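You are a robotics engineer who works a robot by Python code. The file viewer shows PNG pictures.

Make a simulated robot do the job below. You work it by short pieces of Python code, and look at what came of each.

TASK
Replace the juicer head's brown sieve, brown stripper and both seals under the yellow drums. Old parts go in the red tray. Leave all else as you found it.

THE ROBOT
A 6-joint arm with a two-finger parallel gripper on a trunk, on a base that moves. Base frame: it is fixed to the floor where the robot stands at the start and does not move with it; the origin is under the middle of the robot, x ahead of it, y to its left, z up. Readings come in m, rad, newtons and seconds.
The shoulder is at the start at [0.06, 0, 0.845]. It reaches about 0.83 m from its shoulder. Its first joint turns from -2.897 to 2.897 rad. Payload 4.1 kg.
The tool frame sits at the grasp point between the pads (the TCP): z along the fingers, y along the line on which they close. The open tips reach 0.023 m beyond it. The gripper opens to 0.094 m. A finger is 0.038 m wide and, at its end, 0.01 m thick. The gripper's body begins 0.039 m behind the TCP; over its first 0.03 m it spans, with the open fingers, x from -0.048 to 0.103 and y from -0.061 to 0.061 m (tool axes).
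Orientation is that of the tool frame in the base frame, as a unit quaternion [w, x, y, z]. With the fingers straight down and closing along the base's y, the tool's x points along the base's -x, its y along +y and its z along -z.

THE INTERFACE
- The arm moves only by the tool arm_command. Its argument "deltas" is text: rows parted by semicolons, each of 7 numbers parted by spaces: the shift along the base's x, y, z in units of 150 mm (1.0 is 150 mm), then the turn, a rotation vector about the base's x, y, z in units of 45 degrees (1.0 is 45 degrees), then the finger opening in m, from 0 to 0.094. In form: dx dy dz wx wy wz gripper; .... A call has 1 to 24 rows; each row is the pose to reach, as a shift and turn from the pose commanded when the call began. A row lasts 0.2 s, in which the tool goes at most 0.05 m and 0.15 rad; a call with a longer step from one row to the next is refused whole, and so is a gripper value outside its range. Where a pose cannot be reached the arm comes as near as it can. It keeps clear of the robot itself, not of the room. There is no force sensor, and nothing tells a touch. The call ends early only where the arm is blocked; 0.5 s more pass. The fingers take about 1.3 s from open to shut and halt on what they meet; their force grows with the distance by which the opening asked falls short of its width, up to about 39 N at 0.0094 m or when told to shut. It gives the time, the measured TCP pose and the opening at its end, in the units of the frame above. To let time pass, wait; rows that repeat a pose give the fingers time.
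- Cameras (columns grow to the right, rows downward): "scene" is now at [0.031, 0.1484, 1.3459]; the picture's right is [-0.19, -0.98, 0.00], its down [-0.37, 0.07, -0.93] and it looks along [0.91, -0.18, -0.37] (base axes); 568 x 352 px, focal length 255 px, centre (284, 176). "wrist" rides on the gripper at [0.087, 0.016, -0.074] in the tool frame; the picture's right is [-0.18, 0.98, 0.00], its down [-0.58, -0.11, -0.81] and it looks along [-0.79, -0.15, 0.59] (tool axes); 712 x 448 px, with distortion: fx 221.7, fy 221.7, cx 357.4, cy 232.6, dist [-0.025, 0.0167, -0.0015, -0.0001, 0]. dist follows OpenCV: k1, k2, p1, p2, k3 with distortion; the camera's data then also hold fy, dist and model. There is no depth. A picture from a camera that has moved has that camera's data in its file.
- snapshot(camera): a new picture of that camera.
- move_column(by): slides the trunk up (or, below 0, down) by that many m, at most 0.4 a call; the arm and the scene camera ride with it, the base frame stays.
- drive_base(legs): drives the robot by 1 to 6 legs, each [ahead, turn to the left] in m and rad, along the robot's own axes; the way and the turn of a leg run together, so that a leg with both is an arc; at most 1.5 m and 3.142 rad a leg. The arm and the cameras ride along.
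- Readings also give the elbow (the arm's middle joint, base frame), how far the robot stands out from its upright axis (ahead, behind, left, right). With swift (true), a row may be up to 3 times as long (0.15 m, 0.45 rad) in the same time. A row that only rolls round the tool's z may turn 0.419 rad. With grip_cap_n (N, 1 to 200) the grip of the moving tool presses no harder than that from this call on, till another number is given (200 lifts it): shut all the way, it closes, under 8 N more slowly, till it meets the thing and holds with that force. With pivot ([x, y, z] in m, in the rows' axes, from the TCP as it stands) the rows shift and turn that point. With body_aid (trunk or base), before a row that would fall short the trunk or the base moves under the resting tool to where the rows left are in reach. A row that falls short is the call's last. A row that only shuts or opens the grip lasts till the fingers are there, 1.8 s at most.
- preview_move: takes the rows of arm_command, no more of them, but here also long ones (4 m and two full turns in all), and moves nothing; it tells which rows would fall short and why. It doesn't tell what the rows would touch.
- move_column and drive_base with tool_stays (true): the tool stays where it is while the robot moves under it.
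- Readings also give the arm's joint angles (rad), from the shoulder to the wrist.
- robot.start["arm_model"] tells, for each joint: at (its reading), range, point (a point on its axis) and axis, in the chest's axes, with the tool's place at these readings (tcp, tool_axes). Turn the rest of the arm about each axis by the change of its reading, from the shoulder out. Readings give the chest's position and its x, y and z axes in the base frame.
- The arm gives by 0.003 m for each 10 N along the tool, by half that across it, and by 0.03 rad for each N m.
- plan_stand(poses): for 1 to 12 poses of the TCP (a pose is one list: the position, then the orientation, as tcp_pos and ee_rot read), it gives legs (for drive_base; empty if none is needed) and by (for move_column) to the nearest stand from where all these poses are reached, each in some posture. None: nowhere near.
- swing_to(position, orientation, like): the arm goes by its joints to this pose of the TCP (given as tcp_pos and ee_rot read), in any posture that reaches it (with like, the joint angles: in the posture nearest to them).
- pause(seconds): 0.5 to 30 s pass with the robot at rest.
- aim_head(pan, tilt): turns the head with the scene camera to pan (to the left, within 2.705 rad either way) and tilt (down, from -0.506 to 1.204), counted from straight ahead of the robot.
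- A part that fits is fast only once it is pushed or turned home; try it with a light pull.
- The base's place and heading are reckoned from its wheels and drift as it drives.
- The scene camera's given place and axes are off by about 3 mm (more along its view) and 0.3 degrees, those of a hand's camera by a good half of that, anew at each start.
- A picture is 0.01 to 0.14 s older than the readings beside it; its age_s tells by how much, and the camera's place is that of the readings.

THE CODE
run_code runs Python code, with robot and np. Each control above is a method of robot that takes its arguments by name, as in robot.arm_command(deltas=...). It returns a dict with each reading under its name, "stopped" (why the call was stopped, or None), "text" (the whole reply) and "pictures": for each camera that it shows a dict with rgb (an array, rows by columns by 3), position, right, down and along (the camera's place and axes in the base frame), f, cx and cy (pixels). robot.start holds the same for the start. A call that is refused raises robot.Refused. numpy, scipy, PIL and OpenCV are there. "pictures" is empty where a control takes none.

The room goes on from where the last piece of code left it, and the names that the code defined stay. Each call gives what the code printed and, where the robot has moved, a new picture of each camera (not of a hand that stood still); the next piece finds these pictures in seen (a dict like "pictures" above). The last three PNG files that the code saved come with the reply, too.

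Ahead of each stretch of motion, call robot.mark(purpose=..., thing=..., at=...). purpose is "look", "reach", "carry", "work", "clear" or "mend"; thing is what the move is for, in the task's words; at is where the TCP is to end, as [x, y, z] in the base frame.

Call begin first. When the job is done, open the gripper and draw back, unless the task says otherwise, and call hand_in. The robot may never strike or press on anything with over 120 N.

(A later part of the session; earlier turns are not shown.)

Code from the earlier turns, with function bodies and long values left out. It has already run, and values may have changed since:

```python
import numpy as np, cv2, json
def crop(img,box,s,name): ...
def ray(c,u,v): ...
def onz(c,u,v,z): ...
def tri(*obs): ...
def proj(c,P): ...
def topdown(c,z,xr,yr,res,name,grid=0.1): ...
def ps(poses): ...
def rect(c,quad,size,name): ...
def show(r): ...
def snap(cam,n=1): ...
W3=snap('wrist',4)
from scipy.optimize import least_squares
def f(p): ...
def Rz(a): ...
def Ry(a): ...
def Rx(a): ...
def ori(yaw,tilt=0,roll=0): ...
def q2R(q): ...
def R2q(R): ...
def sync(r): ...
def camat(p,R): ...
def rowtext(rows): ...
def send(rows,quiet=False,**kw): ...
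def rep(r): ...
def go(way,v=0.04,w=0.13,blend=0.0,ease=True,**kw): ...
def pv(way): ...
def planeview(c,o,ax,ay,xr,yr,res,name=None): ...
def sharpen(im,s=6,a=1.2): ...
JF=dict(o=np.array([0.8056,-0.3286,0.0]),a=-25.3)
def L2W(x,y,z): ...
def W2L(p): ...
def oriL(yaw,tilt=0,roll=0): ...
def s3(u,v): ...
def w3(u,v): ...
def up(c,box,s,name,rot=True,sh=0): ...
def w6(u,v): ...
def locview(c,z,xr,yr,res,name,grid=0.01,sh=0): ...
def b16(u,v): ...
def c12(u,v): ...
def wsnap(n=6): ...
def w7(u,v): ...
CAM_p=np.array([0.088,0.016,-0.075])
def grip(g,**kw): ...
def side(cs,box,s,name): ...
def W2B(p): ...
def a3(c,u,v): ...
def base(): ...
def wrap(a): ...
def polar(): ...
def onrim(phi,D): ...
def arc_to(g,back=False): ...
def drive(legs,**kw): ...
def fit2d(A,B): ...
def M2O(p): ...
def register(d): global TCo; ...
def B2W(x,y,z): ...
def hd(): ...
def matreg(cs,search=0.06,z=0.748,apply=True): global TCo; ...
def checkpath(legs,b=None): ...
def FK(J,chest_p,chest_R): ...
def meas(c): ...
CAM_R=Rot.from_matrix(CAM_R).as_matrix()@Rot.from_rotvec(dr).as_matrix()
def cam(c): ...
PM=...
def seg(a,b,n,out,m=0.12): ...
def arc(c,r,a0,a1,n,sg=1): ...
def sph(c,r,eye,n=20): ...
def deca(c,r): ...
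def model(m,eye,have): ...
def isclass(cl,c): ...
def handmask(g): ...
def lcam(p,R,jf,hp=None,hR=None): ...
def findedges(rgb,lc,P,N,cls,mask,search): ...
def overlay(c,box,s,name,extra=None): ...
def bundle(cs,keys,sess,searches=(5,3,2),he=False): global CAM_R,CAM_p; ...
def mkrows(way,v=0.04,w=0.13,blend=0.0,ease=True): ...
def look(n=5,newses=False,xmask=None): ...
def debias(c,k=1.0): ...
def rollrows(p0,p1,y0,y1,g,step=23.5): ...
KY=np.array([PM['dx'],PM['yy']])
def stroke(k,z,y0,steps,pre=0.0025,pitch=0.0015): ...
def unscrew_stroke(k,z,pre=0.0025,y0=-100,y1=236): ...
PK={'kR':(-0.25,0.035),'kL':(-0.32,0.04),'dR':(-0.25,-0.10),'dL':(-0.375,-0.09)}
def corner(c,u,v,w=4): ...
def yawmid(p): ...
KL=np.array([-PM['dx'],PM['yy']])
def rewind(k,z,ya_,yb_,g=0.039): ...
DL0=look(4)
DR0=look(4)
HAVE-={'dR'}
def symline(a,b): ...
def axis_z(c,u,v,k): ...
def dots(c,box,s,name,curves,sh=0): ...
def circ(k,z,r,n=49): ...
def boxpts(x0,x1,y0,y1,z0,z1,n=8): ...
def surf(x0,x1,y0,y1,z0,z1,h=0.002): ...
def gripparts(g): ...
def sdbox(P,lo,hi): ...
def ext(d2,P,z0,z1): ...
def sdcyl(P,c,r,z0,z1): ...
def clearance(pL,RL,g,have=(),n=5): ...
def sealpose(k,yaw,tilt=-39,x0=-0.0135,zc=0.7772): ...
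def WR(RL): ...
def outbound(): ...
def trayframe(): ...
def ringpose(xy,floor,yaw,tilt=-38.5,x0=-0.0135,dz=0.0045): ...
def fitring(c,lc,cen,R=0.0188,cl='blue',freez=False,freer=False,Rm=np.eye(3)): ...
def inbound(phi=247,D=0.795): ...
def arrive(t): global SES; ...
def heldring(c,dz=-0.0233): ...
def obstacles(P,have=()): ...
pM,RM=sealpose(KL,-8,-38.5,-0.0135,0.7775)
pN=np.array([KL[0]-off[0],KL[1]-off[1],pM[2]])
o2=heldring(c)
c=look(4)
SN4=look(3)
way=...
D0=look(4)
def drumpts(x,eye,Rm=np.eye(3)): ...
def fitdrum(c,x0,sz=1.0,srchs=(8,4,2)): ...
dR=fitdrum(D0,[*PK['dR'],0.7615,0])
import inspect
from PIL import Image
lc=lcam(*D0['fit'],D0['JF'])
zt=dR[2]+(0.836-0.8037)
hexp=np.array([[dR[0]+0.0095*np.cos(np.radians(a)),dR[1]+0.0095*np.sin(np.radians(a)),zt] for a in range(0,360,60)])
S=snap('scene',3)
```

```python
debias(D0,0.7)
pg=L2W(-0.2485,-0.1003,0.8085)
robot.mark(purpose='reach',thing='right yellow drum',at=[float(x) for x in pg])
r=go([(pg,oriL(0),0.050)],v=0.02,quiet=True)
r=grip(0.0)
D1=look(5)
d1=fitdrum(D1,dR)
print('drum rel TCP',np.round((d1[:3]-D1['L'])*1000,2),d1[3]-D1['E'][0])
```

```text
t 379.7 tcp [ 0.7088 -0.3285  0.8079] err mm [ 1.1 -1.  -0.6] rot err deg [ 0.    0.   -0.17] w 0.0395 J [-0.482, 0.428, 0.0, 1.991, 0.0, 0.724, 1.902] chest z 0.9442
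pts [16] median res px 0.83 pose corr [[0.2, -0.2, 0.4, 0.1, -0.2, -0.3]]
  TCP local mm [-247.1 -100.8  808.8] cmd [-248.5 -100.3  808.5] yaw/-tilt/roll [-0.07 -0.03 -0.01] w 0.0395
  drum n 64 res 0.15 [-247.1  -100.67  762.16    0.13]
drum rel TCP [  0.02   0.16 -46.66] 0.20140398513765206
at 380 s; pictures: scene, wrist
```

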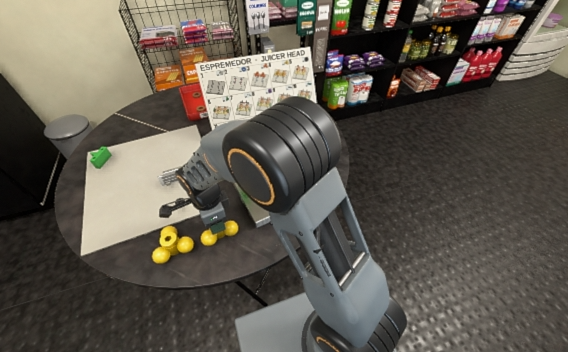

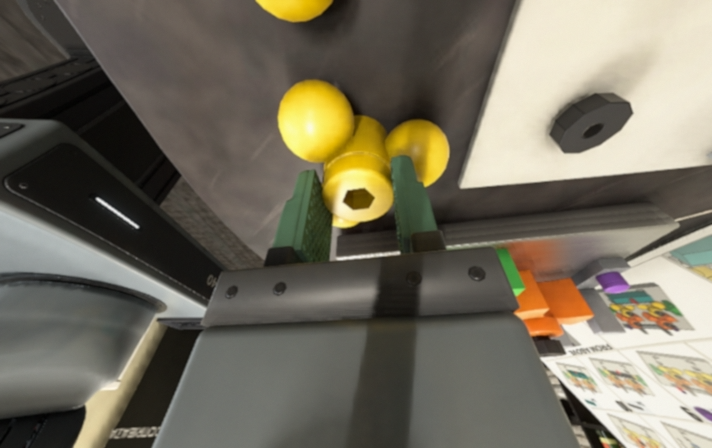

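```python
relR=d1[:3]-D1['L']
robot.mark(purpose='carry',thing='right yellow drum',at=[float(x) for x in L2W(*KY,0.850)])
way=[(L2W(-0.2485,-0.1003,0.90),oriL(0),0.0),(L2W(-0.20,-0.088,0.953),oriL(0),0.0),(L2W(KY[0],KY[1],0.953),oriL(0),0.0),(L2W(KY[0],KY[1],0.932),oriL(0),0.0)]
r=go(way,v=0.04,blend=0.02,quiet=True)
D2=look(5,newses=False)
d2=fitdrum(D2,[*(D2['L']+relR),0])
print('drum rel TCP',np.round((d2[:3]-D2['L'])*1000,2),d2[3]-D2['E'][0],'drum vs shaft',np.round((d2[:2]-KY)*1000,2))
overlay(D2,(0,0,712,448),2,'a.png')
```

```text
pts [60] median res px 0.21 pose corr [[-0.5, 1.6, -0.7, 0.5, 0.2, 0.6]]
  TCP local mm [ 58.3 -22.5 932.7] cmd [ 57.6 -23.8 932. ] yaw/-tilt/roll [ 0.01  0.02 -0.1 ] w 0.0395
  drum n 65 res 0.26 [ 58.29 -22.37 886.02   0.22]
drum rel TCP [ -0.04   0.09 -46.7 ] 0.21913805817915696 drum vs shaft [0.69 1.38]
at 383 s; pictures: scene, wrist, a.png
```

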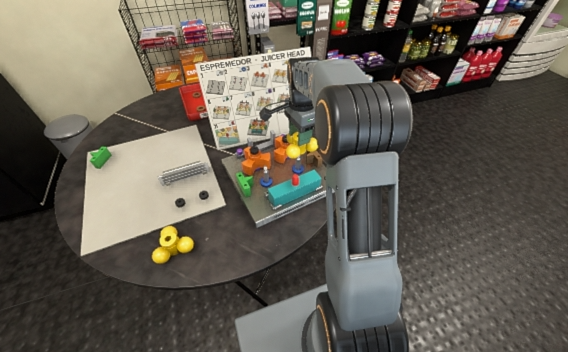

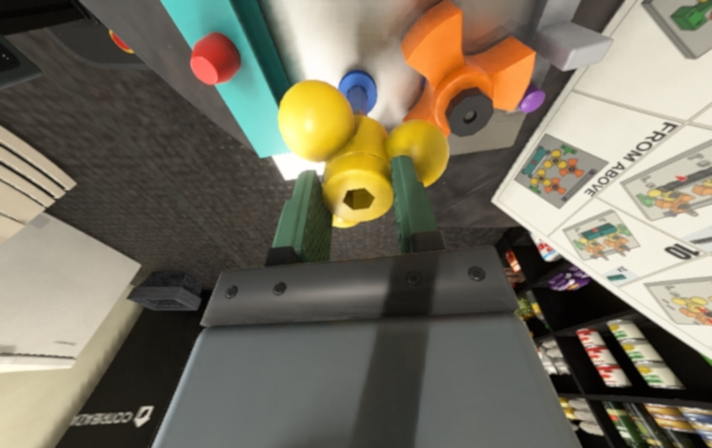

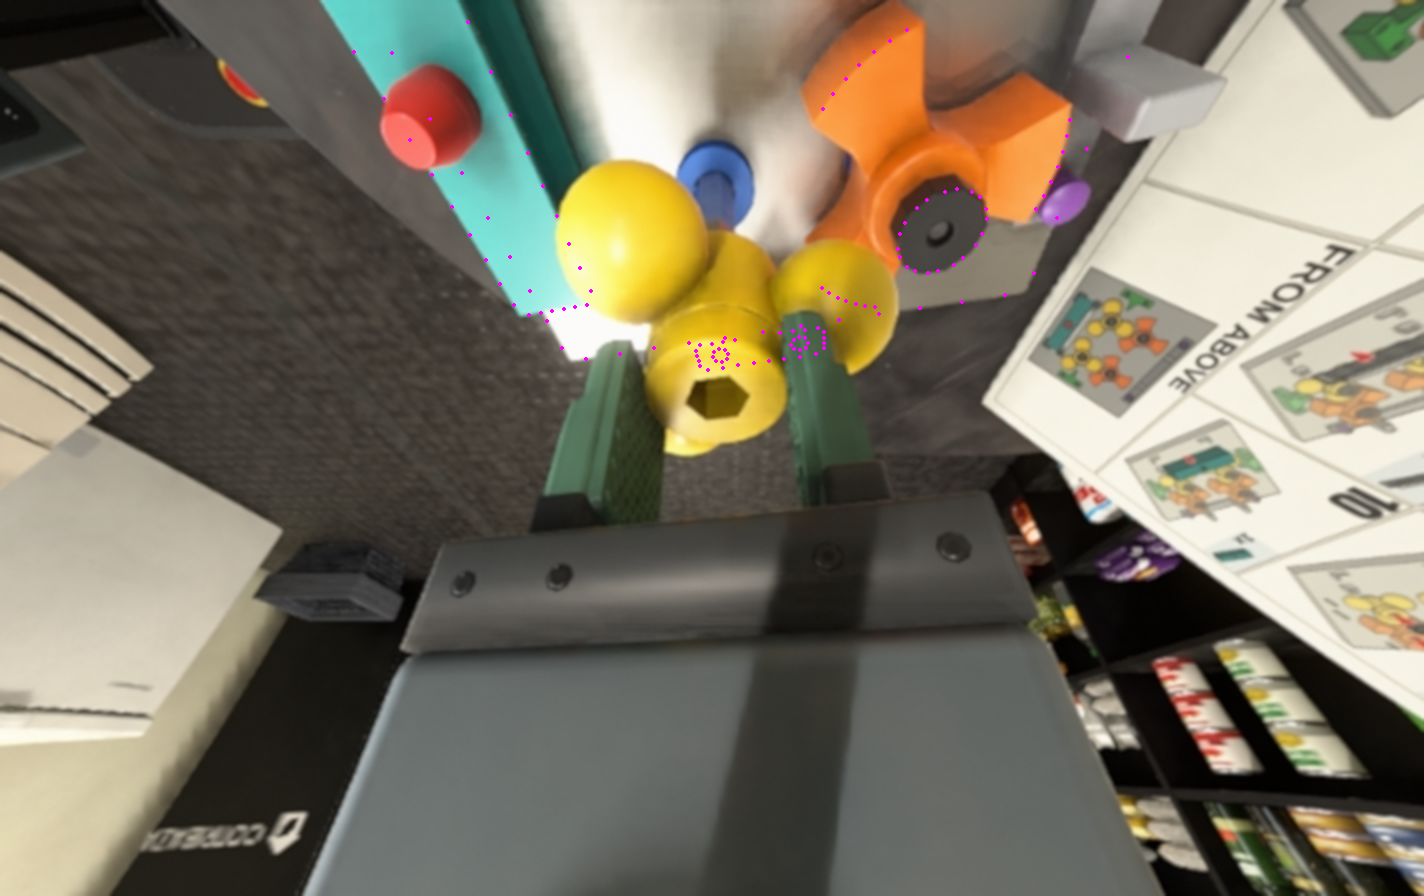

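```python
debias(D2,0.7)
r=go([(L2W(KY[0],KY[1]-0.0001,0.922),oriL(-0.1),0.0),(L2W(KY[0],KY[1]-0.0001,0.905),oriL(-0.1),0.0)],v=0.012,quiet=True)
D3=look(5)
d3=fitdrum(D3,[*(D3['L']+relR),0])
print('drum rel TCP',np.round((d3[:3]-D3['L'])*1000,2),d3[3]-D3['E'][0],'drum vs shaft',np.round((d3[:2]-KY)*1000,2))
sr=fitring(D3,lcam(*D3['fit'],D3['JF']),np.array([KY[0],KY[1],0.781]))
```

```text
pts [62] median res px 0.20 pose corr [[-0.6, 1.0, -0.1, 0.2, 0.4, 0.6]]
  TCP local mm [ 56.4 -24.4 904. ] cmd [ 57.6 -23.9 905. ] yaw/-tilt/roll [ 0.02 -0.06 -0.03] w 0.0395
  drum n 63 res 0.20 [ 56.44 -24.3  857.38   0.15]
drum rel TCP [  0.06   0.07 -46.65] 0.13713563663066117 drum vs shaft [-1.16 -0.55]
  ring n 16 res 0.24 centre [ 56.  -23.5 781. ] R 18.8
at 384 s; pictures: scene, wrist
```

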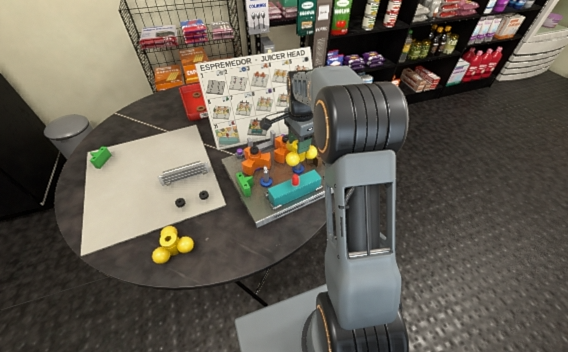

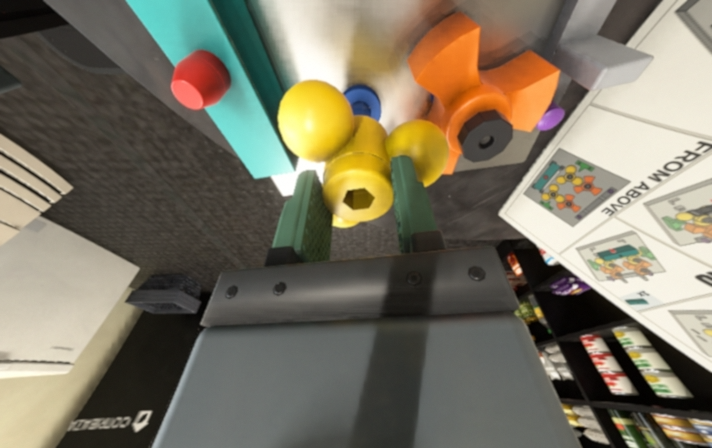

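```python
debias(D3,0.7)
r=go([(L2W(KY[0]-0.0001,KY[1],0.903),oriL(-0.1),0.0),(L2W(KY[0]-0.0001,KY[1],0.894),oriL(-0.1),0.0)],v=0.003,quiet=False)
D4=look(5)
d4=fitdrum(D4,[*(D4['L']+relR),0])
print('drum rel TCP',np.round((d4[:3]-D4['L'])*1000,2),d4[3]-D4['E'][0],'drum vs shaft',np.round((d4[:2]-KY)*1000,2))
```

```text
t 385.3 tcp [ 1.0163 -0.3915  0.8944] err mm [-0.4 -0.2  0.4] rot err deg [-0.03 -0.11  0.04] w 0.0395 J [0.204, 0.51, 0.0, 1.557, -0.002, 1.075, 1.218] chest z 0.9442
pts [66] median res px 0.21 pose corr [[-0.3, 0.2, -1.1, -0.3, 0.3, 0.4]]
  TCP local mm [ 57.5 -23.6 893.6] cmd [ 57.5 -23.8 894. ] yaw/-tilt/roll [ 0.   -0.04 -0.02] w 0.0395
  drum n 59 res 0.16 [ 57.58 -23.49 847.09   0.17]
drum rel TCP [  0.04   0.11 -46.56] 0.1714977431747665 drum vs shaft [-0.02  0.27]
at 385 s; pictures: scene, wrist
```

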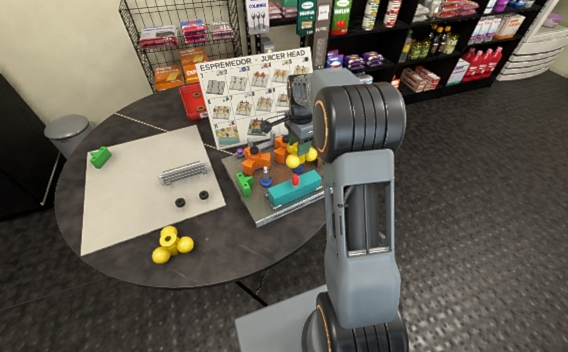

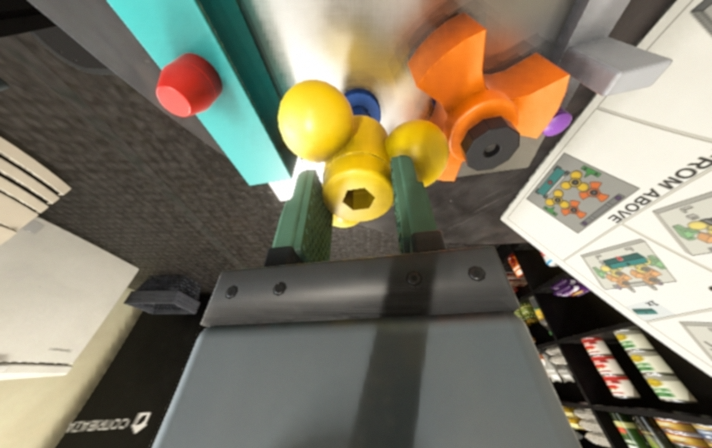

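```python
r=go([(L2W(KY[0],KY[1]-0.0001,0.855),oriL(-0.1),0.0)],v=0.009,quiet=False,ease=False)
if abs(r['tcp_pos'][2]-0.855)<0.0015:
    robot.mark(purpose='work',thing='right yellow drum',at=[float(x) for x in L2W(*KY,0.850)])
    r=go([(L2W(KY[0],KY[1]-0.0001,0.8465),oriL(-0.1),0.0)],v=0.003,quiet=False)
D5=look(5)
d5=fitdrum(D5,[*(D5['L']+relR),0])
print('drum rel TCP',np.round((d5[:3]-D5['L'])*1000,2),d5[3]-D5['E'][0],'drum vs shaft',np.round((d5[:2]-KY)*1000,2))
```

```text
t 386.7 tcp [ 1.0168 -0.3916  0.8551] err mm [ 0.1 -0.2  0.1] rot err deg [-0.14 -0.09  0.15] w 0.0395 J [0.202, 0.564, 0.0, 1.599, -0.002, 0.983, 1.22] chest z 0.9442
t 387.8 tcp [ 1.0166 -0.3915  0.8495] err mm [-0.1 -0.1  3. ] rot err deg [ 0.    0.   -0.07] w 0.0395 J [0.204, 0.572, 0.0, 1.6, -0.002, 0.97, 1.218] chest z 0.9444
pts [79] median res px 0.21 pose corr [[-0.5, 0.9, 0.3, -0.0, 0.6, 0.9]]
  TCP local mm [ 57.5 -23.6 850.6] cmd [ 57.6 -23.9 846.5] yaw/-tilt/roll [-0.04  0.04 -0.04] w 0.0395
  drum n 56 res 0.26 [ 57.48 -23.37 803.8    0.47]
drum rel TCP [ -0.02   0.27 -46.77] 0.5103483072219425 drum vs shaft [-0.12  0.39]
at 388 s; pictures: scene, wrist
```

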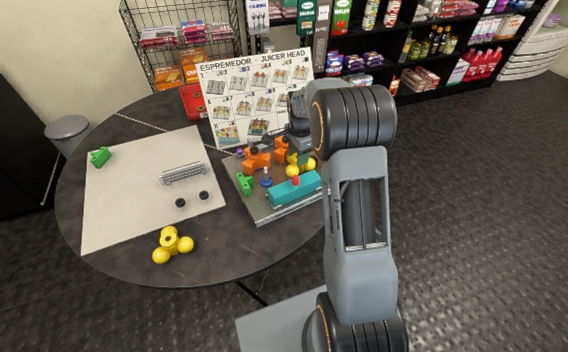

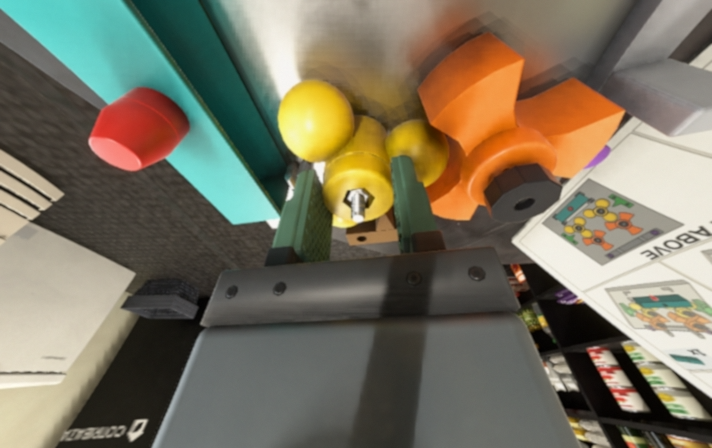

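```python
HAVE.add('dR')
RL0=Rz(-JF['a'])@oriL(0)
print(clearance(np.array([*KY,0.850]),RL0,0.052,HAVE-{'dR'}))
print(clearance(np.array([*KL,0.850]),RL0,0.052,HAVE))
robot.mark(purpose='clear',thing='right yellow drum',at=[float(x) for x in L2W(*KY,0.90)])
r=send([(L2W(KY[0],KY[1],0.8495),oriL(0),0.0),(L2W(KY[0],KY[1],0.8495),oriL(0),0.052)],quiet=True)
print(r['gripper_width'])
robot.mark(purpose='reach',thing='left yellow drum',at=[float(x) for x in L2W(-0.3745,-0.0886,0.8085)])
way=[(L2W(KY[0],KY[1],0.915),oriL(0),0.052),(L2W(-0.25,-0.07,0.915),oriL(0),0.056),(L2W(-0.3745,-0.0886,0.885),oriL(0),0.056),(L2W(-0.3745,-0.0886,0.85),oriL(0),0.056)]
r=go(way,v=0.045,blend=0.02,quiet=True)
E0=look(5)
e0=fitdrum(E0,[-0.3745,-0.0886,0.7622,0])
overlay(E0,(0,0,712,448),2,'a.png')
```

```text
[(13.0, 'fing', 'orangeR'), (18.0, 'fing', 'shaftR'), (24.6, 'fing', 'teal'), (25.7, 'fing', 'stripR'), (32.9, 'fing', 'slotR')]
[(13.0, 'fing', 'orangeL'), (18.0, 'fing', 'shaftL'), (24.6, 'fing', 'teal'), (25.7, 'fing', 'stripL'), (32.9, 'fing', 'slotL')]
0.0515
pts [5] median res px 1.43 pose corr [[0.1, 0.0, 0.2, 0.1, -0.2, 0.0]]
  TCP local mm [-375.3  -88.1  849.6] cmd [-374.5  -88.6  850. ] yaw/-tilt/roll [-0.09  0.02  0.08] w 0.0554
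  drum n 84 res 0.14 [-373.36  -89.58  762.08   -0.03]
at 392 s; pictures: scene, wrist, a.png
```

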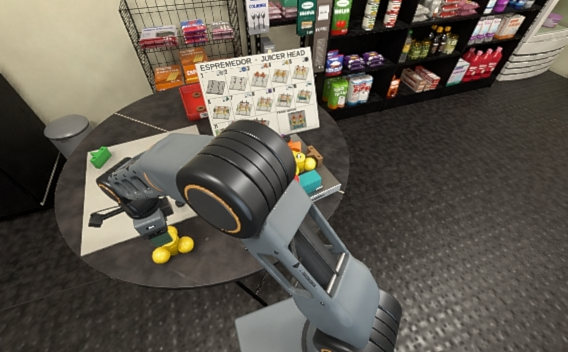

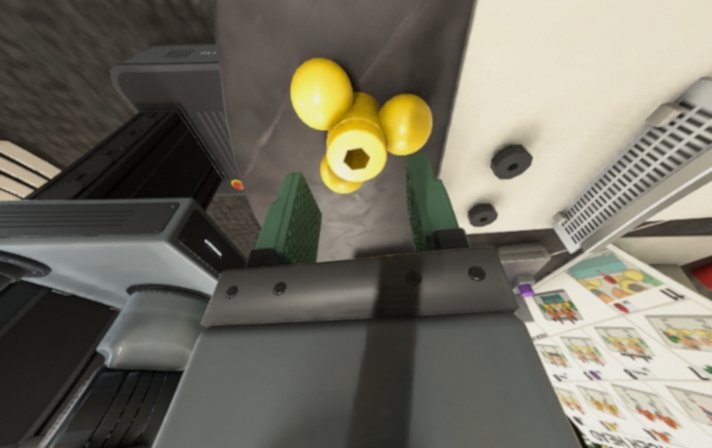

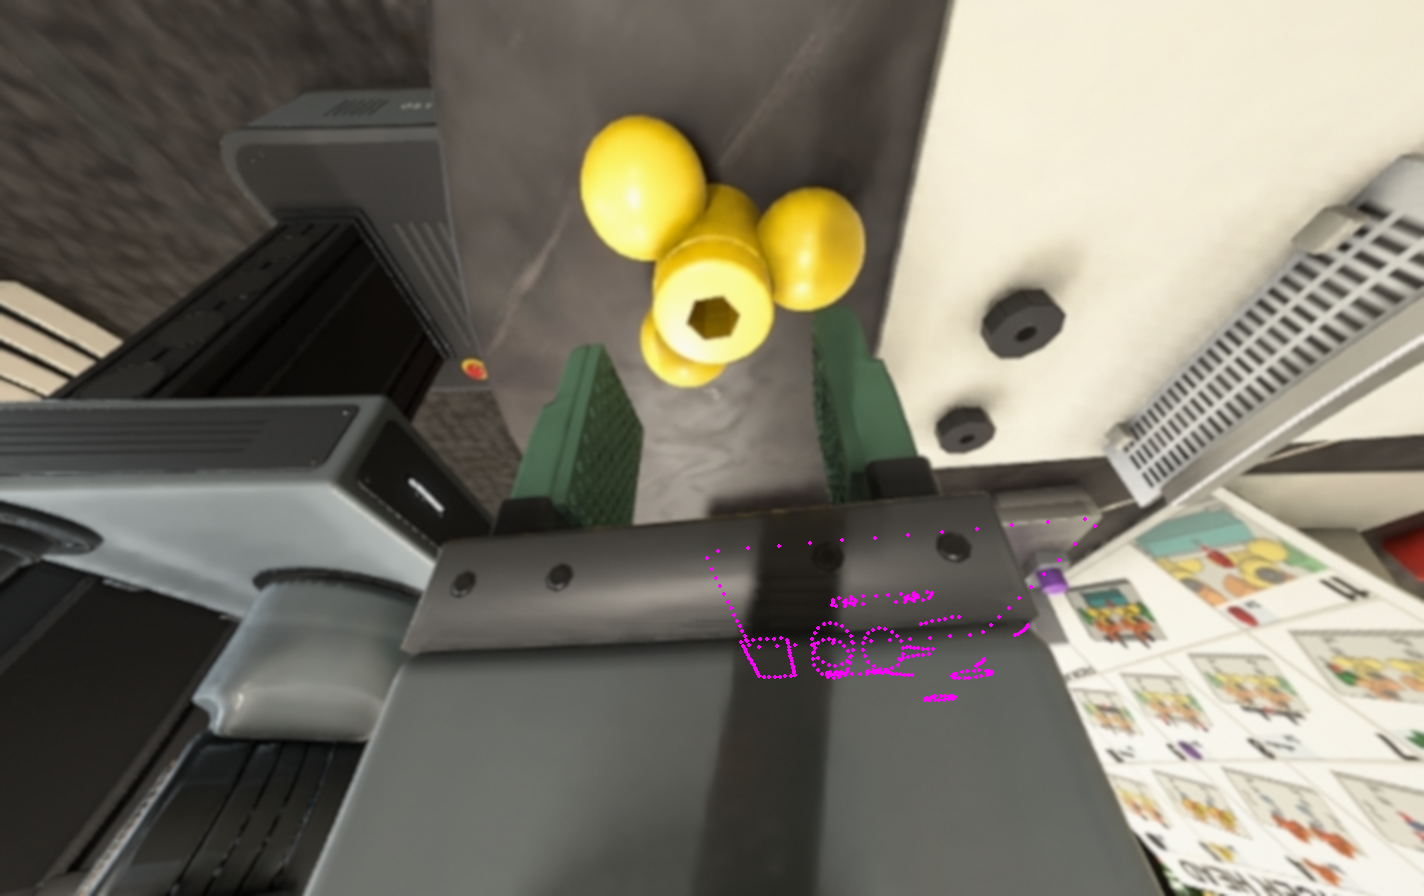

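```python
debias(E0,0.4)
pg=L2W(-0.3735,-0.0895,0.8085)
r=go([(pg,oriL(0),0.050)],v=0.02,quiet=True)
r=grip(0.0)
E1=look(5)
e1=fitdrum(E1,e0)
relL=e1[:3]-E1['L']
print('drum rel TCP',np.round(relL*1000,2),e1[3]-E1['E'][0])
```

```text
t 394.6 tcp [ 0.6016 -0.2633  0.8078] err mm [ 1.8  0.3 -0.7] rot err deg [-0.14 -0.09 -0.17] w 0.0396 J [-0.724, 0.59, 0.0, 1.717, 0.0, 0.838, 2.147] chest z 0.9442
pts [5] median res px 1.00 pose corr [[0.0, -0.1, 0.1, 0.0, -0.1, -0.1]]
  TCP local mm [-372.1  -88.8  808.7] cmd [-373.5  -89.5  808.5] yaw/-tilt/roll [-0.13 -0.14 -0.02] w 0.0396
  drum n 62 res 0.17 [-372.13  -88.66  762.42   -0.  ]
drum rel TCP [ -0.02   0.18 -46.26] 0.13145984468720098
at 395 s; pictures: scene, wrist
```

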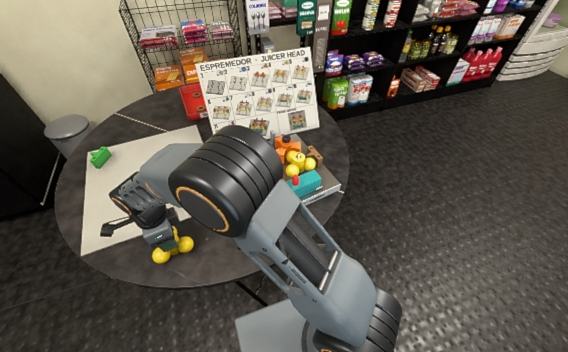

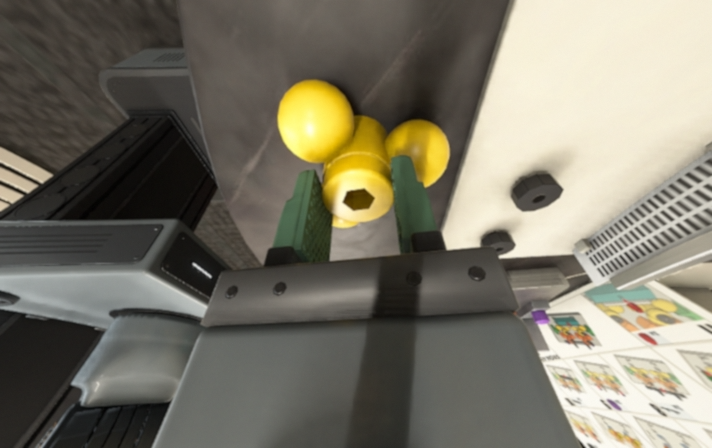

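```python
robot.mark(purpose='carry',thing='left yellow drum',at=[float(x) for x in L2W(*KL,0.850)])
way=[(L2W(-0.3735,-0.0895,0.88),oriL(0),0.0),(L2W(-0.27,-0.068,0.950),oriL(0),0.0),(L2W(KL[0],KL[1],0.950),oriL(0),0.0),(L2W(KL[0],KL[1],0.927),oriL(0),0.0)]
r=go(way,v=0.04,blend=0.02,quiet=True)
E2=look(5)
e2=fitdrum(E2,[*(E2['L']+relL),0])
print('drum rel TCP',np.round((e2[:3]-E2['L'])*1000,2),e2[3]-E2['E'][0],'drum vs shaft',np.round((e2[:2]-KL)*1000,2))
sr=fitring(E2,lcam(*E2['fit'],E2['JF']),np.array([KL[0],KL[1],0.781]))
```

```text
pts [107] median res px 0.23 pose corr [[-0.0, 0.5, -0.2, 0.4, 0.2, 0.4]]
  TCP local mm [-57.6 -25.1 926.6] cmd [-57.6 -23.8 927. ] yaw/-tilt/roll [-0.06 -0.05 -0.09] w 0.0396
  drum n 63 res 0.31 [-57.54 -25.02 880.09   0.17]
drum rel TCP [  0.04   0.05 -46.51] 0.228232186015351 drum vs shaft [ 0.06 -1.27]
  ring n 22 res 0.12 centre [-57.8 -23.6 781. ] R 18.8
at 398 s; pictures: scene, wrist
```

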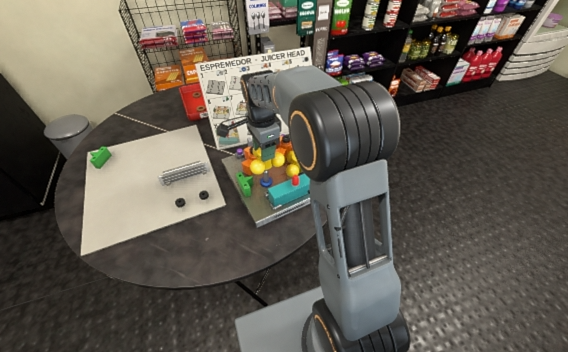

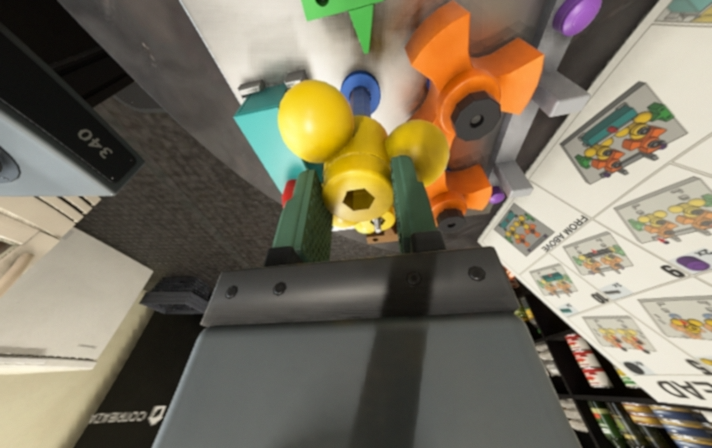

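```python
debias(E2,0.4)
r=go([(L2W(KL[0],KL[1]-0.0001,0.918),oriL(-0.1),0.0),(L2W(KL[0],KL[1]-0.0001,0.905),oriL(-0.1),0.0)],v=0.009,quiet=True)
E3=look(5)
e3=fitdrum(E3,[*(E3['L']+relL),0])
print('drum rel TCP',np.round((e3[:3]-E3['L'])*1000,2),e3[3]-E3['E'][0],'drum vs shaft',np.round((e3[:2]-KL)*1000,2))
if np.linalg.norm(e3[:2]-KL)<0.0016:
    debias(E3,0.7)
    r=go([(L2W(KL[0],KL[1]-0.0001,0.903),oriL(-0.1),0.0),(L2W(KL[0],KL[1]-0.0001,0.894),oriL(-0.1),0.0)],v=0.003,quiet=False)
    E4=look(5)
    e4=fitdrum(E4,[*(E4['L']+relL),0])
    print('drum rel TCP',np.round((e4[:3]-E4['L'])*1000,2),e4[3]-E4['E'][0],'drum vs shaft',np.round((e4[:2]-KL)*1000,2))
```

```text
pts [91] median res px 0.26 pose corr [[-0.1, 1.3, -0.4, 0.5, -0.1, 0.1]]
  TCP local mm [-57.7 -23.4 905.9] cmd [-57.6 -23.9 905. ] yaw/-tilt/roll [-0.08 -0.06 -0.05] w 0.0396
  drum n 63 res 0.25 [-57.75 -23.26 859.75   0.12]
drum rel TCP [ -0.09   0.11 -46.16] 0.20158264963016193 drum vs shaft [-0.15  0.49]
t 400.3 tcp [ 0.9138 -0.3417  0.8941] err mm [ 0.9 -0.3  0.1] rot err deg [-0.2   0.16  0.04] w 0.0396 J [-0.028, 0.431, 0.0, 1.681, 0.0, 1.035, 1.45] chest z 0.9442
pts [96] median res px 0.23 pose corr [[-0.3, 0.2, 0.1, 0.1, 0.4, 0.2]]
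  TCP local mm [-57.1 -23.6 893.7] cmd [-57.6 -23.9 894. ] yaw/-tilt/roll [-0.08  0.08 -0.19] w 0.0396
  drum n 63 res 0.22 [-57.31 -23.55 847.66   0.18]
drum rel TCP [ -0.19   0.01 -46.08] 0.26432260944577 drum vs shaft [0.3 0.2]
at 400 s; pictures: scene, wrist
```

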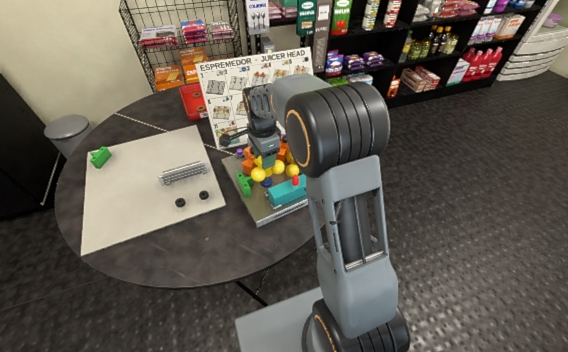

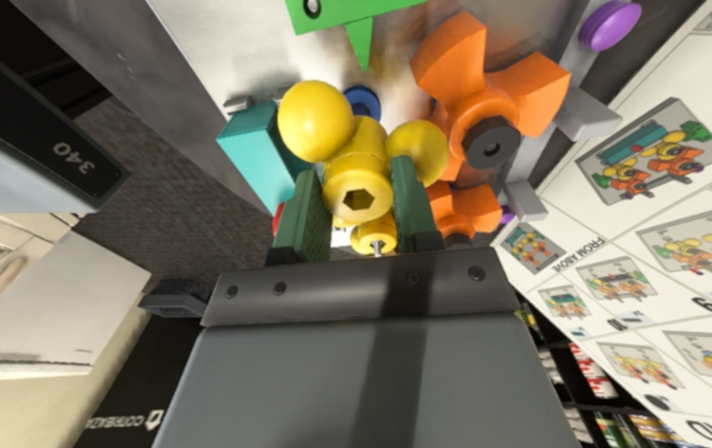

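```python
r=go([(L2W(KL[0],KL[1]-0.0001,0.855),oriL(-0.1),0.0)],v=0.009,quiet=False,ease=False)
if abs(r['tcp_pos'][2]-0.855)<0.0015:
    robot.mark(purpose='work',thing='left yellow drum',at=[float(x) for x in L2W(*KL,0.850)])
    r=go([(L2W(KL[0],KL[1]-0.0001,0.8465),oriL(-0.1),0.0)],v=0.003,quiet=False)
E5=look(5)
e5=fitdrum(E5,[*(E5['L']+relL),0])
print('drum rel TCP',np.round((e5[:3]-E5['L'])*1000,2),e5[3]-E5['E'][0],'drum vs shaft',np.round((e5[:2]-KL)*1000,2))
import types
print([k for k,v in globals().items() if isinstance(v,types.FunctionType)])
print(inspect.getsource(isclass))
```

```text
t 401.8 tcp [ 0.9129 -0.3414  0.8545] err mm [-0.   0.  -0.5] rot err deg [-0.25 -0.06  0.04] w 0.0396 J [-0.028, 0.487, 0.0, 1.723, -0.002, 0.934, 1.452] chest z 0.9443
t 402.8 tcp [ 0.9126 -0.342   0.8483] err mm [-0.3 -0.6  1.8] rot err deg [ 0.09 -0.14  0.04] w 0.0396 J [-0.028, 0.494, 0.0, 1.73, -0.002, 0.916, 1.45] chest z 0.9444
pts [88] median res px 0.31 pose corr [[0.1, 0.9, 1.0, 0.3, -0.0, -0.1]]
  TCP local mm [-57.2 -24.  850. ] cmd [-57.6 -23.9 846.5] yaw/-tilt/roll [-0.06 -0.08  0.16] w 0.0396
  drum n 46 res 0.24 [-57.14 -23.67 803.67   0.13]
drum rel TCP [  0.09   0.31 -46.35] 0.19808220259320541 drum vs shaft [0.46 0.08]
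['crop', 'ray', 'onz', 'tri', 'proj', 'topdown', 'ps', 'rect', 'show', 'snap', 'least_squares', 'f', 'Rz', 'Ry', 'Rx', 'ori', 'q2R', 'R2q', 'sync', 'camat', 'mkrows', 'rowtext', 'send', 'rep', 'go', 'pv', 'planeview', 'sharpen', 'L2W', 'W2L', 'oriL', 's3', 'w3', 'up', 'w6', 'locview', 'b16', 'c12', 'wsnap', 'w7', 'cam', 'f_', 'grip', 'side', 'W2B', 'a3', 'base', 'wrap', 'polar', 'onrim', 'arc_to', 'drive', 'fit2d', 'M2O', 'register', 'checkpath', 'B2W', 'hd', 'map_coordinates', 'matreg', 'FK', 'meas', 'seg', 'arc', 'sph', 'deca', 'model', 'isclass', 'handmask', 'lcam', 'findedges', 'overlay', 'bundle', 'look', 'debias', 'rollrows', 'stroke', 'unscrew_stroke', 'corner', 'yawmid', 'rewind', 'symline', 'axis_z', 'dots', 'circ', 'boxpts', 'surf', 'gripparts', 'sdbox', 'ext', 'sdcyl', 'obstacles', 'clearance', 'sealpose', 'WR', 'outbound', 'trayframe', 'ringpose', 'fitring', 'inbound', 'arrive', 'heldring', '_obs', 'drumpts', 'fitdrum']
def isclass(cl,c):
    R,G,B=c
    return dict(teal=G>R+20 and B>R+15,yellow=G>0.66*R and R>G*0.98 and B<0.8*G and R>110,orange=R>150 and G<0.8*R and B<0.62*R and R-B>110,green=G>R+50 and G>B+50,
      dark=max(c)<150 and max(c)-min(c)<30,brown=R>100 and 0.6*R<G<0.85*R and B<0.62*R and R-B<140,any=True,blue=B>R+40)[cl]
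at 403 s; pictures: scene, wrist
```

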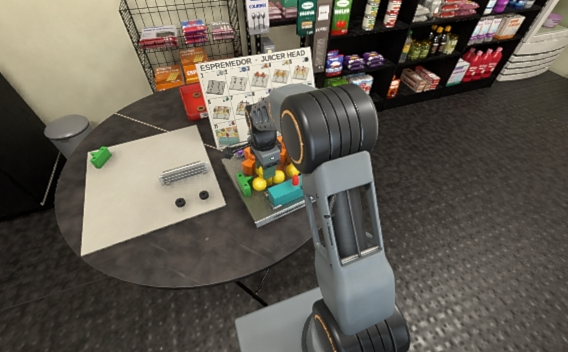

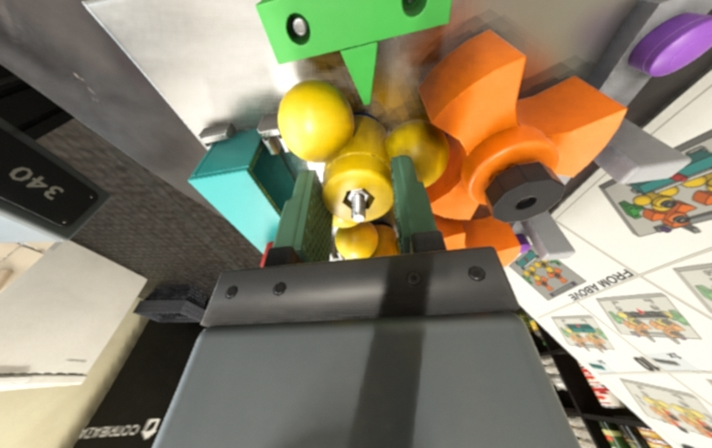

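```python
HAVE.add('dL')
```

```text
at 403 s; pictures: none, as the robot has not moved
```

```python
locview(cam(D0),0.7641,(-0.28,-0.22),(0.005,0.065),0.0001,'a.png')
locview(cam(E0),0.7641,(-0.35,-0.29),(0.01,0.07),0.0001,'b.png')
locview(cam(D1),0.7641,(-0.28,-0.22),(0.005,0.065),0.0001,'c.png')
```

```text
at 403 s; pictures: a.png, b.png, c.png
```

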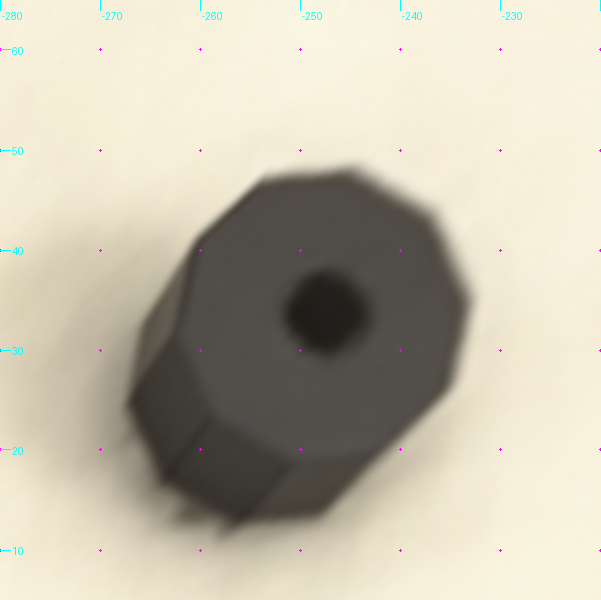

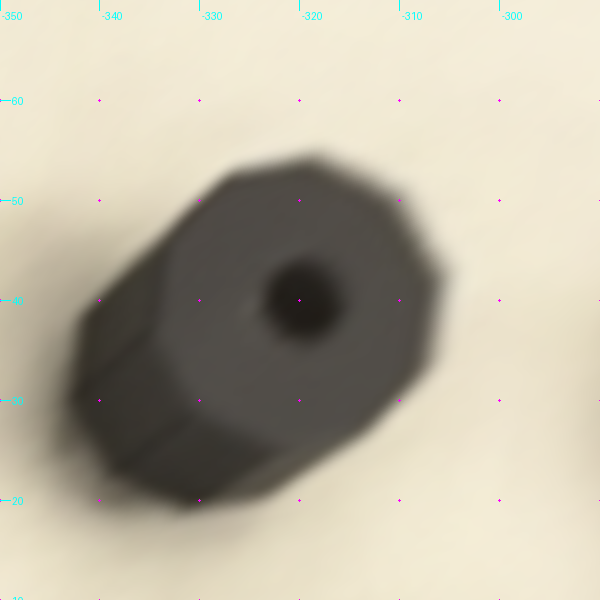

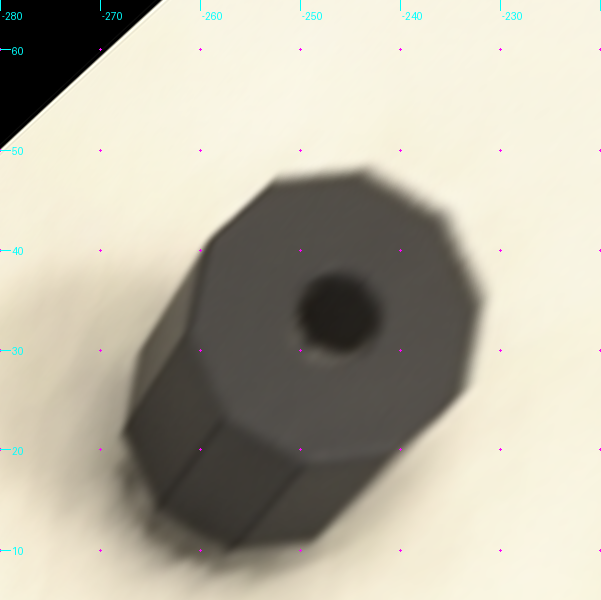

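```python
def nutpts(x,eye,r=None):
    r=PM['kr'] if r is None else r
    Ps=[];Ns=[];cl=[];c=np.array(x[:3])
    for k in range(10):
        a=np.radians(36*k+x[3]+90);n=np.array([np.cos(a),np.sin(a),0]);t=np.array([-n[1],n[0],0])
        p=c+n*r*np.cos(np.pi/10)
        if (eye-p)@n<0:
            for s_ in (-0.18,-0.06,0.06,0.18): Ps.append(p+t*r*s_);Ns.append(n);cl.append('dark')
    P,N=arc(tuple(c),0.00435,0,345,24);Ps+=list(P);Ns+=list(N);cl+=['dark']*24
    return np.array(Ps),np.array(Ns),cl
def fitnut(c,x0,srchs=(7,3,2),freez=False,mask=None):
    lc=lcam(*c['fit'],c['JF']);x0=np.array(x0,float);x=np.zeros(4);sc=np.array([1e-3,1e-3,1e-3*freez,1]);mask=handmask(c['g']) if mask is None else mask
    for srch in srchs:
        P0,N,cl=nutpts(x0+x*sc,lc['position']);idx,q,nn=findedges(c['rgb'],lc,P0,N,cl,mask,srch)
        xb=x.copy();cb=(x0+xb*sc)[:3]
        def pts(x): return (P0[idx]-cb)@Rz((x-xb)[3]).T+(x0+x*sc)[:3]
        s=least_squares(lambda x:np.r_[((proj(lc,pts(x))-q)*nn).sum(1),0.01*x],x,loss='cauchy',f_scale=0.2*srch);x=s.x
    o=x0+x*sc;print('  nut n',len(idx),'res %.2f'%np.median(np.abs(s.fun[:-4])),np.round(o*[1000,1000,1000,1],2));return o
nR=fitnut(D0,[-0.2475,0.0337,0.7641,5.5]);fitnut(D1,nR);nL=fitnut(E0,[-0.3195,0.040,0.7641,12]);fitnut(E1,nL)
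print([yawmid(L2W(*k,0.8)) for k in (KL,KY,nL[:2],nR[:2])])
yL=nL[3]+108
robot.mark(purpose='clear',thing='left yellow drum',at=[float(x) for x in L2W(*KL,0.90)])
r=send([(L2W(KL[0],KL[1],0.8490),oriL(0),0.0),(L2W(KL[0],KL[1],0.8490),oriL(0),0.052)],quiet=True)
robot.mark(purpose='reach',thing='black nut of the left yellow drum',at=[float(x) for x in L2W(nL[0],nL[1],0.7765)])
way=[(L2W(KL[0],KL[1],0.905),oriL(0),0.052),(L2W(-0.20,0.0,0.905),oriL(55),0.046),(L2W(nL[0],nL[1],0.86),oriL(yL-8),0.042),(L2W(nL[0],nL[1],0.805),oriL(yL),0.042)]
r=go(way,v=0.04,w=0.14,blend=0.02,quiet=True)
N0=look(5)
n0=fitnut(N0,nL)
dots(N0,(280,100,440,260),5,'a.png',[(nutpts(n0,lcam(*N0['fit'],JF)['position'])[0],(255,0,255))])
```

```text
nut n 44 res 0.26 [-247.58   33.78  764.1     5.51]
  nut n 44 res 0.32 [-246.41   33.62  764.1     6.51]
  nut n 44 res 0.13 [-320.2    39.81  764.1    10.78]
  nut n 44 res 0.21 [-317.69   41.06  764.1    11.14]
[np.float64(82.7931358874645), np.float64(69.48694340208559), np.float64(111.08142292452087), np.float64(104.0885975062991)]
pts [2] median res px 0.28 pose corr [[0.1, 0.1, 0.3, 0.0, -0.3, 0.1]]
  TCP local mm [-322.1   38.2  805.8] cmd [-320.2   39.8  805. ] yaw/-tilt/roll [118.8    0.06   0.28] w 0.0428
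  nut n 29 res 0.14 [-321.13   40.48  764.1    11.68]
at 408 s; pictures: scene, wrist, a.png
```

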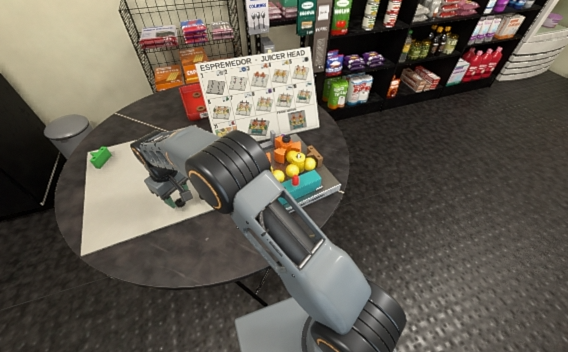

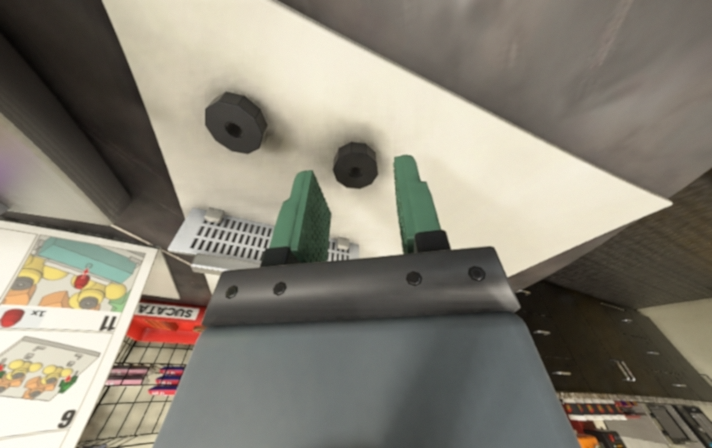

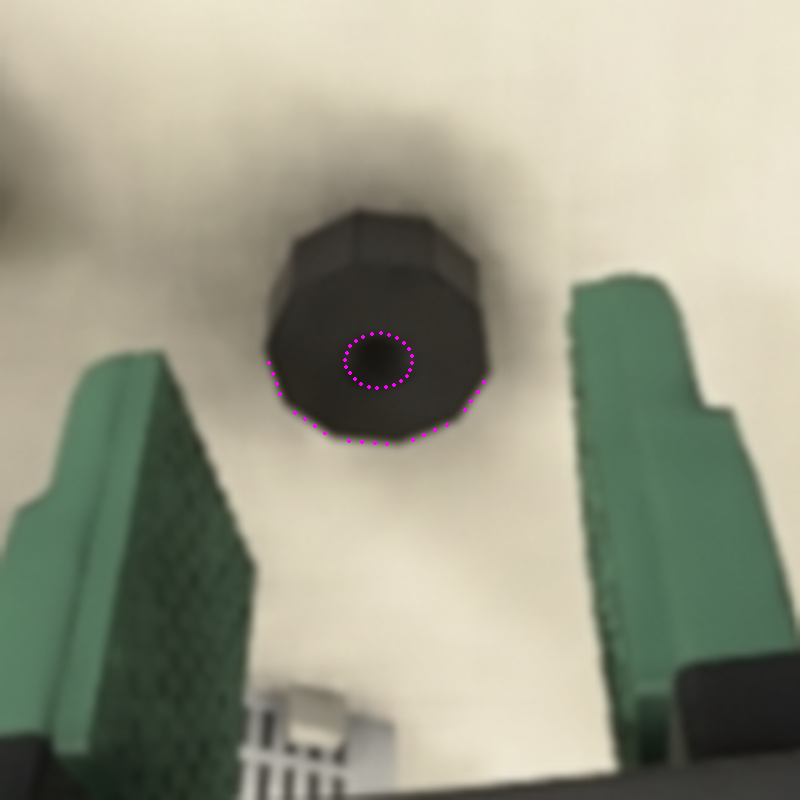

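```python
debias(N0,0.5)
yL=n0[3]+108
r=go([(L2W(n0[0],n0[1],0.7765),oriL(yL),0.038)],v=0.012,quiet=True)
r=grip(0.0)
N1=look(5)
n1=fitnut(N1,n0)
def relnut(c,n):
    Rt=Rz(-JF['a'])@c['fit'][1];o=Rt.T@(n[:3]-c['L']);print('  nut in tool mm',np.round(o*1000,2),'angle',round((n[3]-c['E'][0]+18)%36-18,2));return o
oN=relnut(N1,n1)
dots(N1,(290,120,430,260),6,'a.png',[(nutpts(n1,lcam(*N1['fit'],JF)['position'])[0],(255,0,255))])
```

```text
t 410.1 tcp [ 0.7047 -0.1697  0.7749] err mm [ 1.3 -0.5 -1.6] rot err deg [ 0.09 -0.24  0.07] w 0.027 J [-0.52, 0.909, 0.0, 1.248, -0.003, 0.983, -0.15] chest z 0.9442
pts [1] median res px 0.04 pose corr [[0.0, 0.0, 0.0, 0.0, -0.0, 0.0]]
  TCP local mm [-319.9   40.9  775. ] cmd [-321.1   40.5  776.5] yaw/-tilt/roll [119.84  -0.06  -0.21] w 0.027
  nut n 16 res 0.30 [-319.25   41.35  764.1    -1.27]
  nut in tool mm [-0.06 -0.78 10.91] angle -13.11
at 410 s; pictures: scene, wrist, a.png
```

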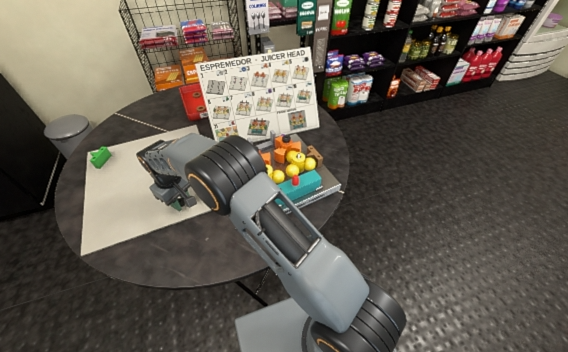

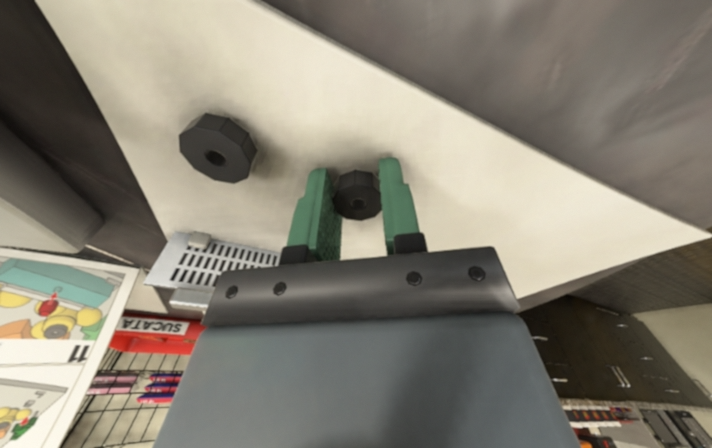

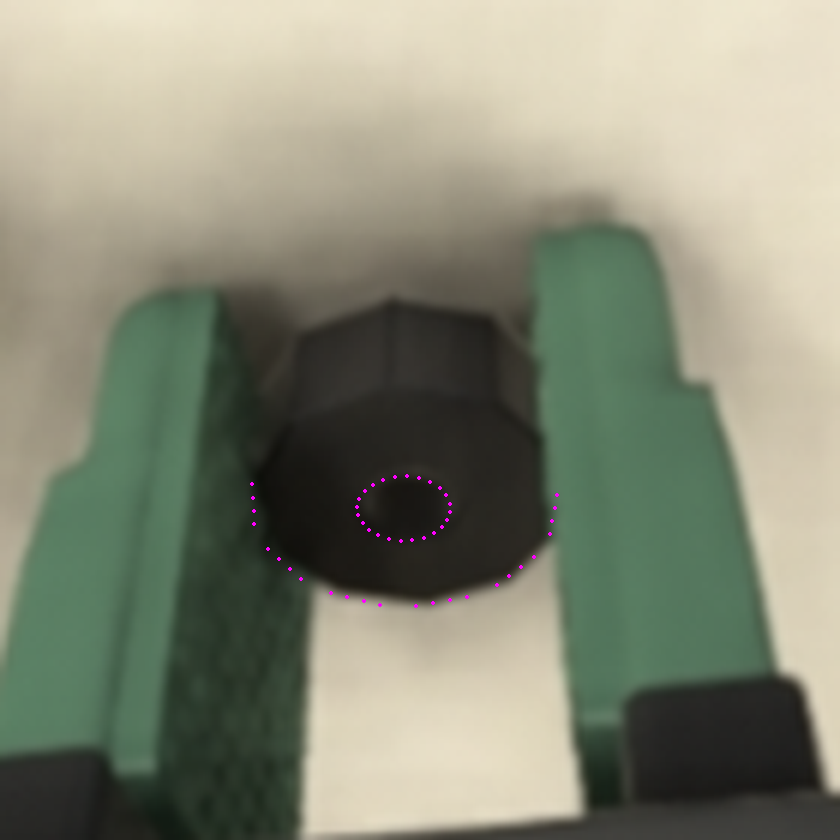

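```python
def toolcam():
    c={k:W3[k] for k in ('f','fy','cx','cy','dist')};c.update(position=CAM_p,right=CAM_R[:,0],down=CAM_R[:,1],along=CAM_R[:,2]);return c
TC=toolcam()
def nutverts(x,dz=0):
    return np.array([[x[0]+0.0147*np.cos(np.radians(36*k+x[3])),x[1]+0.0147*np.sin(np.radians(36*k+x[3])),x[2]+dz] for k in range(10)])
def shownut(c,x,name,g=0.55,box=(320,155,396,231),s=11,mx=110):
    im=(np.clip(c['rgb'].astype(float)/mx,0,1)**g*255).astype(np.uint8)
    d=dict(TC);d['rgb']=im
    dots(d,box,s,name,[(nutverts(x),(255,0,255)),(nutverts(x,0.012),(0,255,255)),(circ(x,x[2],0.0044,13),(255,0,0))])
N1b=dict(N1);N1b['rgb']=snap('wrist',12)['rgb']
shownut(N1b,[0,0,0.0109,0],'a.png',g=0.8)
```

```text
at 410 s; pictures: a.png
```

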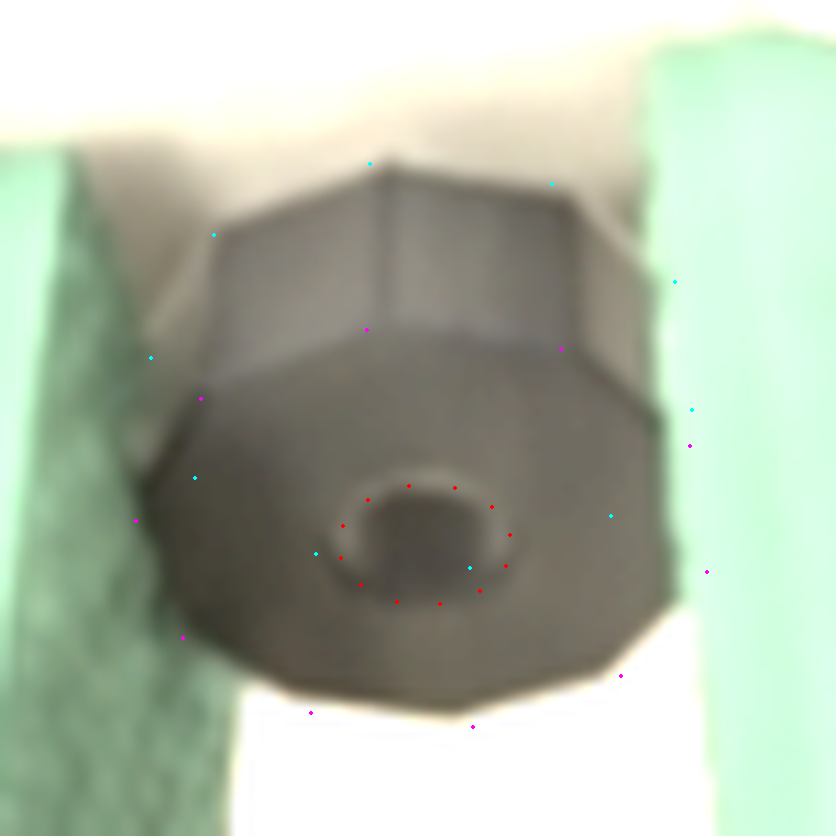

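```python
def fitverts(top,bot,hole,box=(320,155),s=11,x0=(0,0,0.0109,0),zprior=None):
    cv=lambda q:np.array(q,float)/s+np.array(box[:2])-0.5
    T,B,H=cv(top),cv(bot),cv(hole);x0=np.array(x0,float)
    it=[np.argmin(np.linalg.norm(proj(TC,nutverts(x0))-t,axis=1)) for t in T];ib=[np.argmin(np.linalg.norm(proj(TC,nutverts(x0,0.012))-t,axis=1)) for t in B]
    def f_(x):
        xx=x0+np.array([x[0]*1e-3,x[1]*1e-3,x[2]*1e-3,x[3]])
        return np.r_[(proj(TC,nutverts(xx)[it])-T).ravel(),(proj(TC,nutverts(xx,0.012+x[4]*1e-3)[ib])-B).ravel(),(proj(TC,xx[:3])[0]-H)*1.5,x[2]*0.5]
    s_=least_squares(f_,np.zeros(5));x=s_.x;o=x0+np.array([x[0]*1e-3,x[1]*1e-3,x[2]*1e-3,x[3]])
    print(np.round(o*[1e3,1e3,1e3,1],2),'thick',round(12+x[4],1),'rms',np.sqrt(np.mean(s_.fun**2)).round(2));return o
oN=fitverts([(385,330),(578,352),(600,672),(455,718),(290,695),(205,392)],[(388,160),(572,192),(218,232)],(425,537))
```

```text
[-0.2  -0.18 11.56  3.63] thick 11.4 rms 0.46
at 410 s; pictures: none, as the robot has not moved
```

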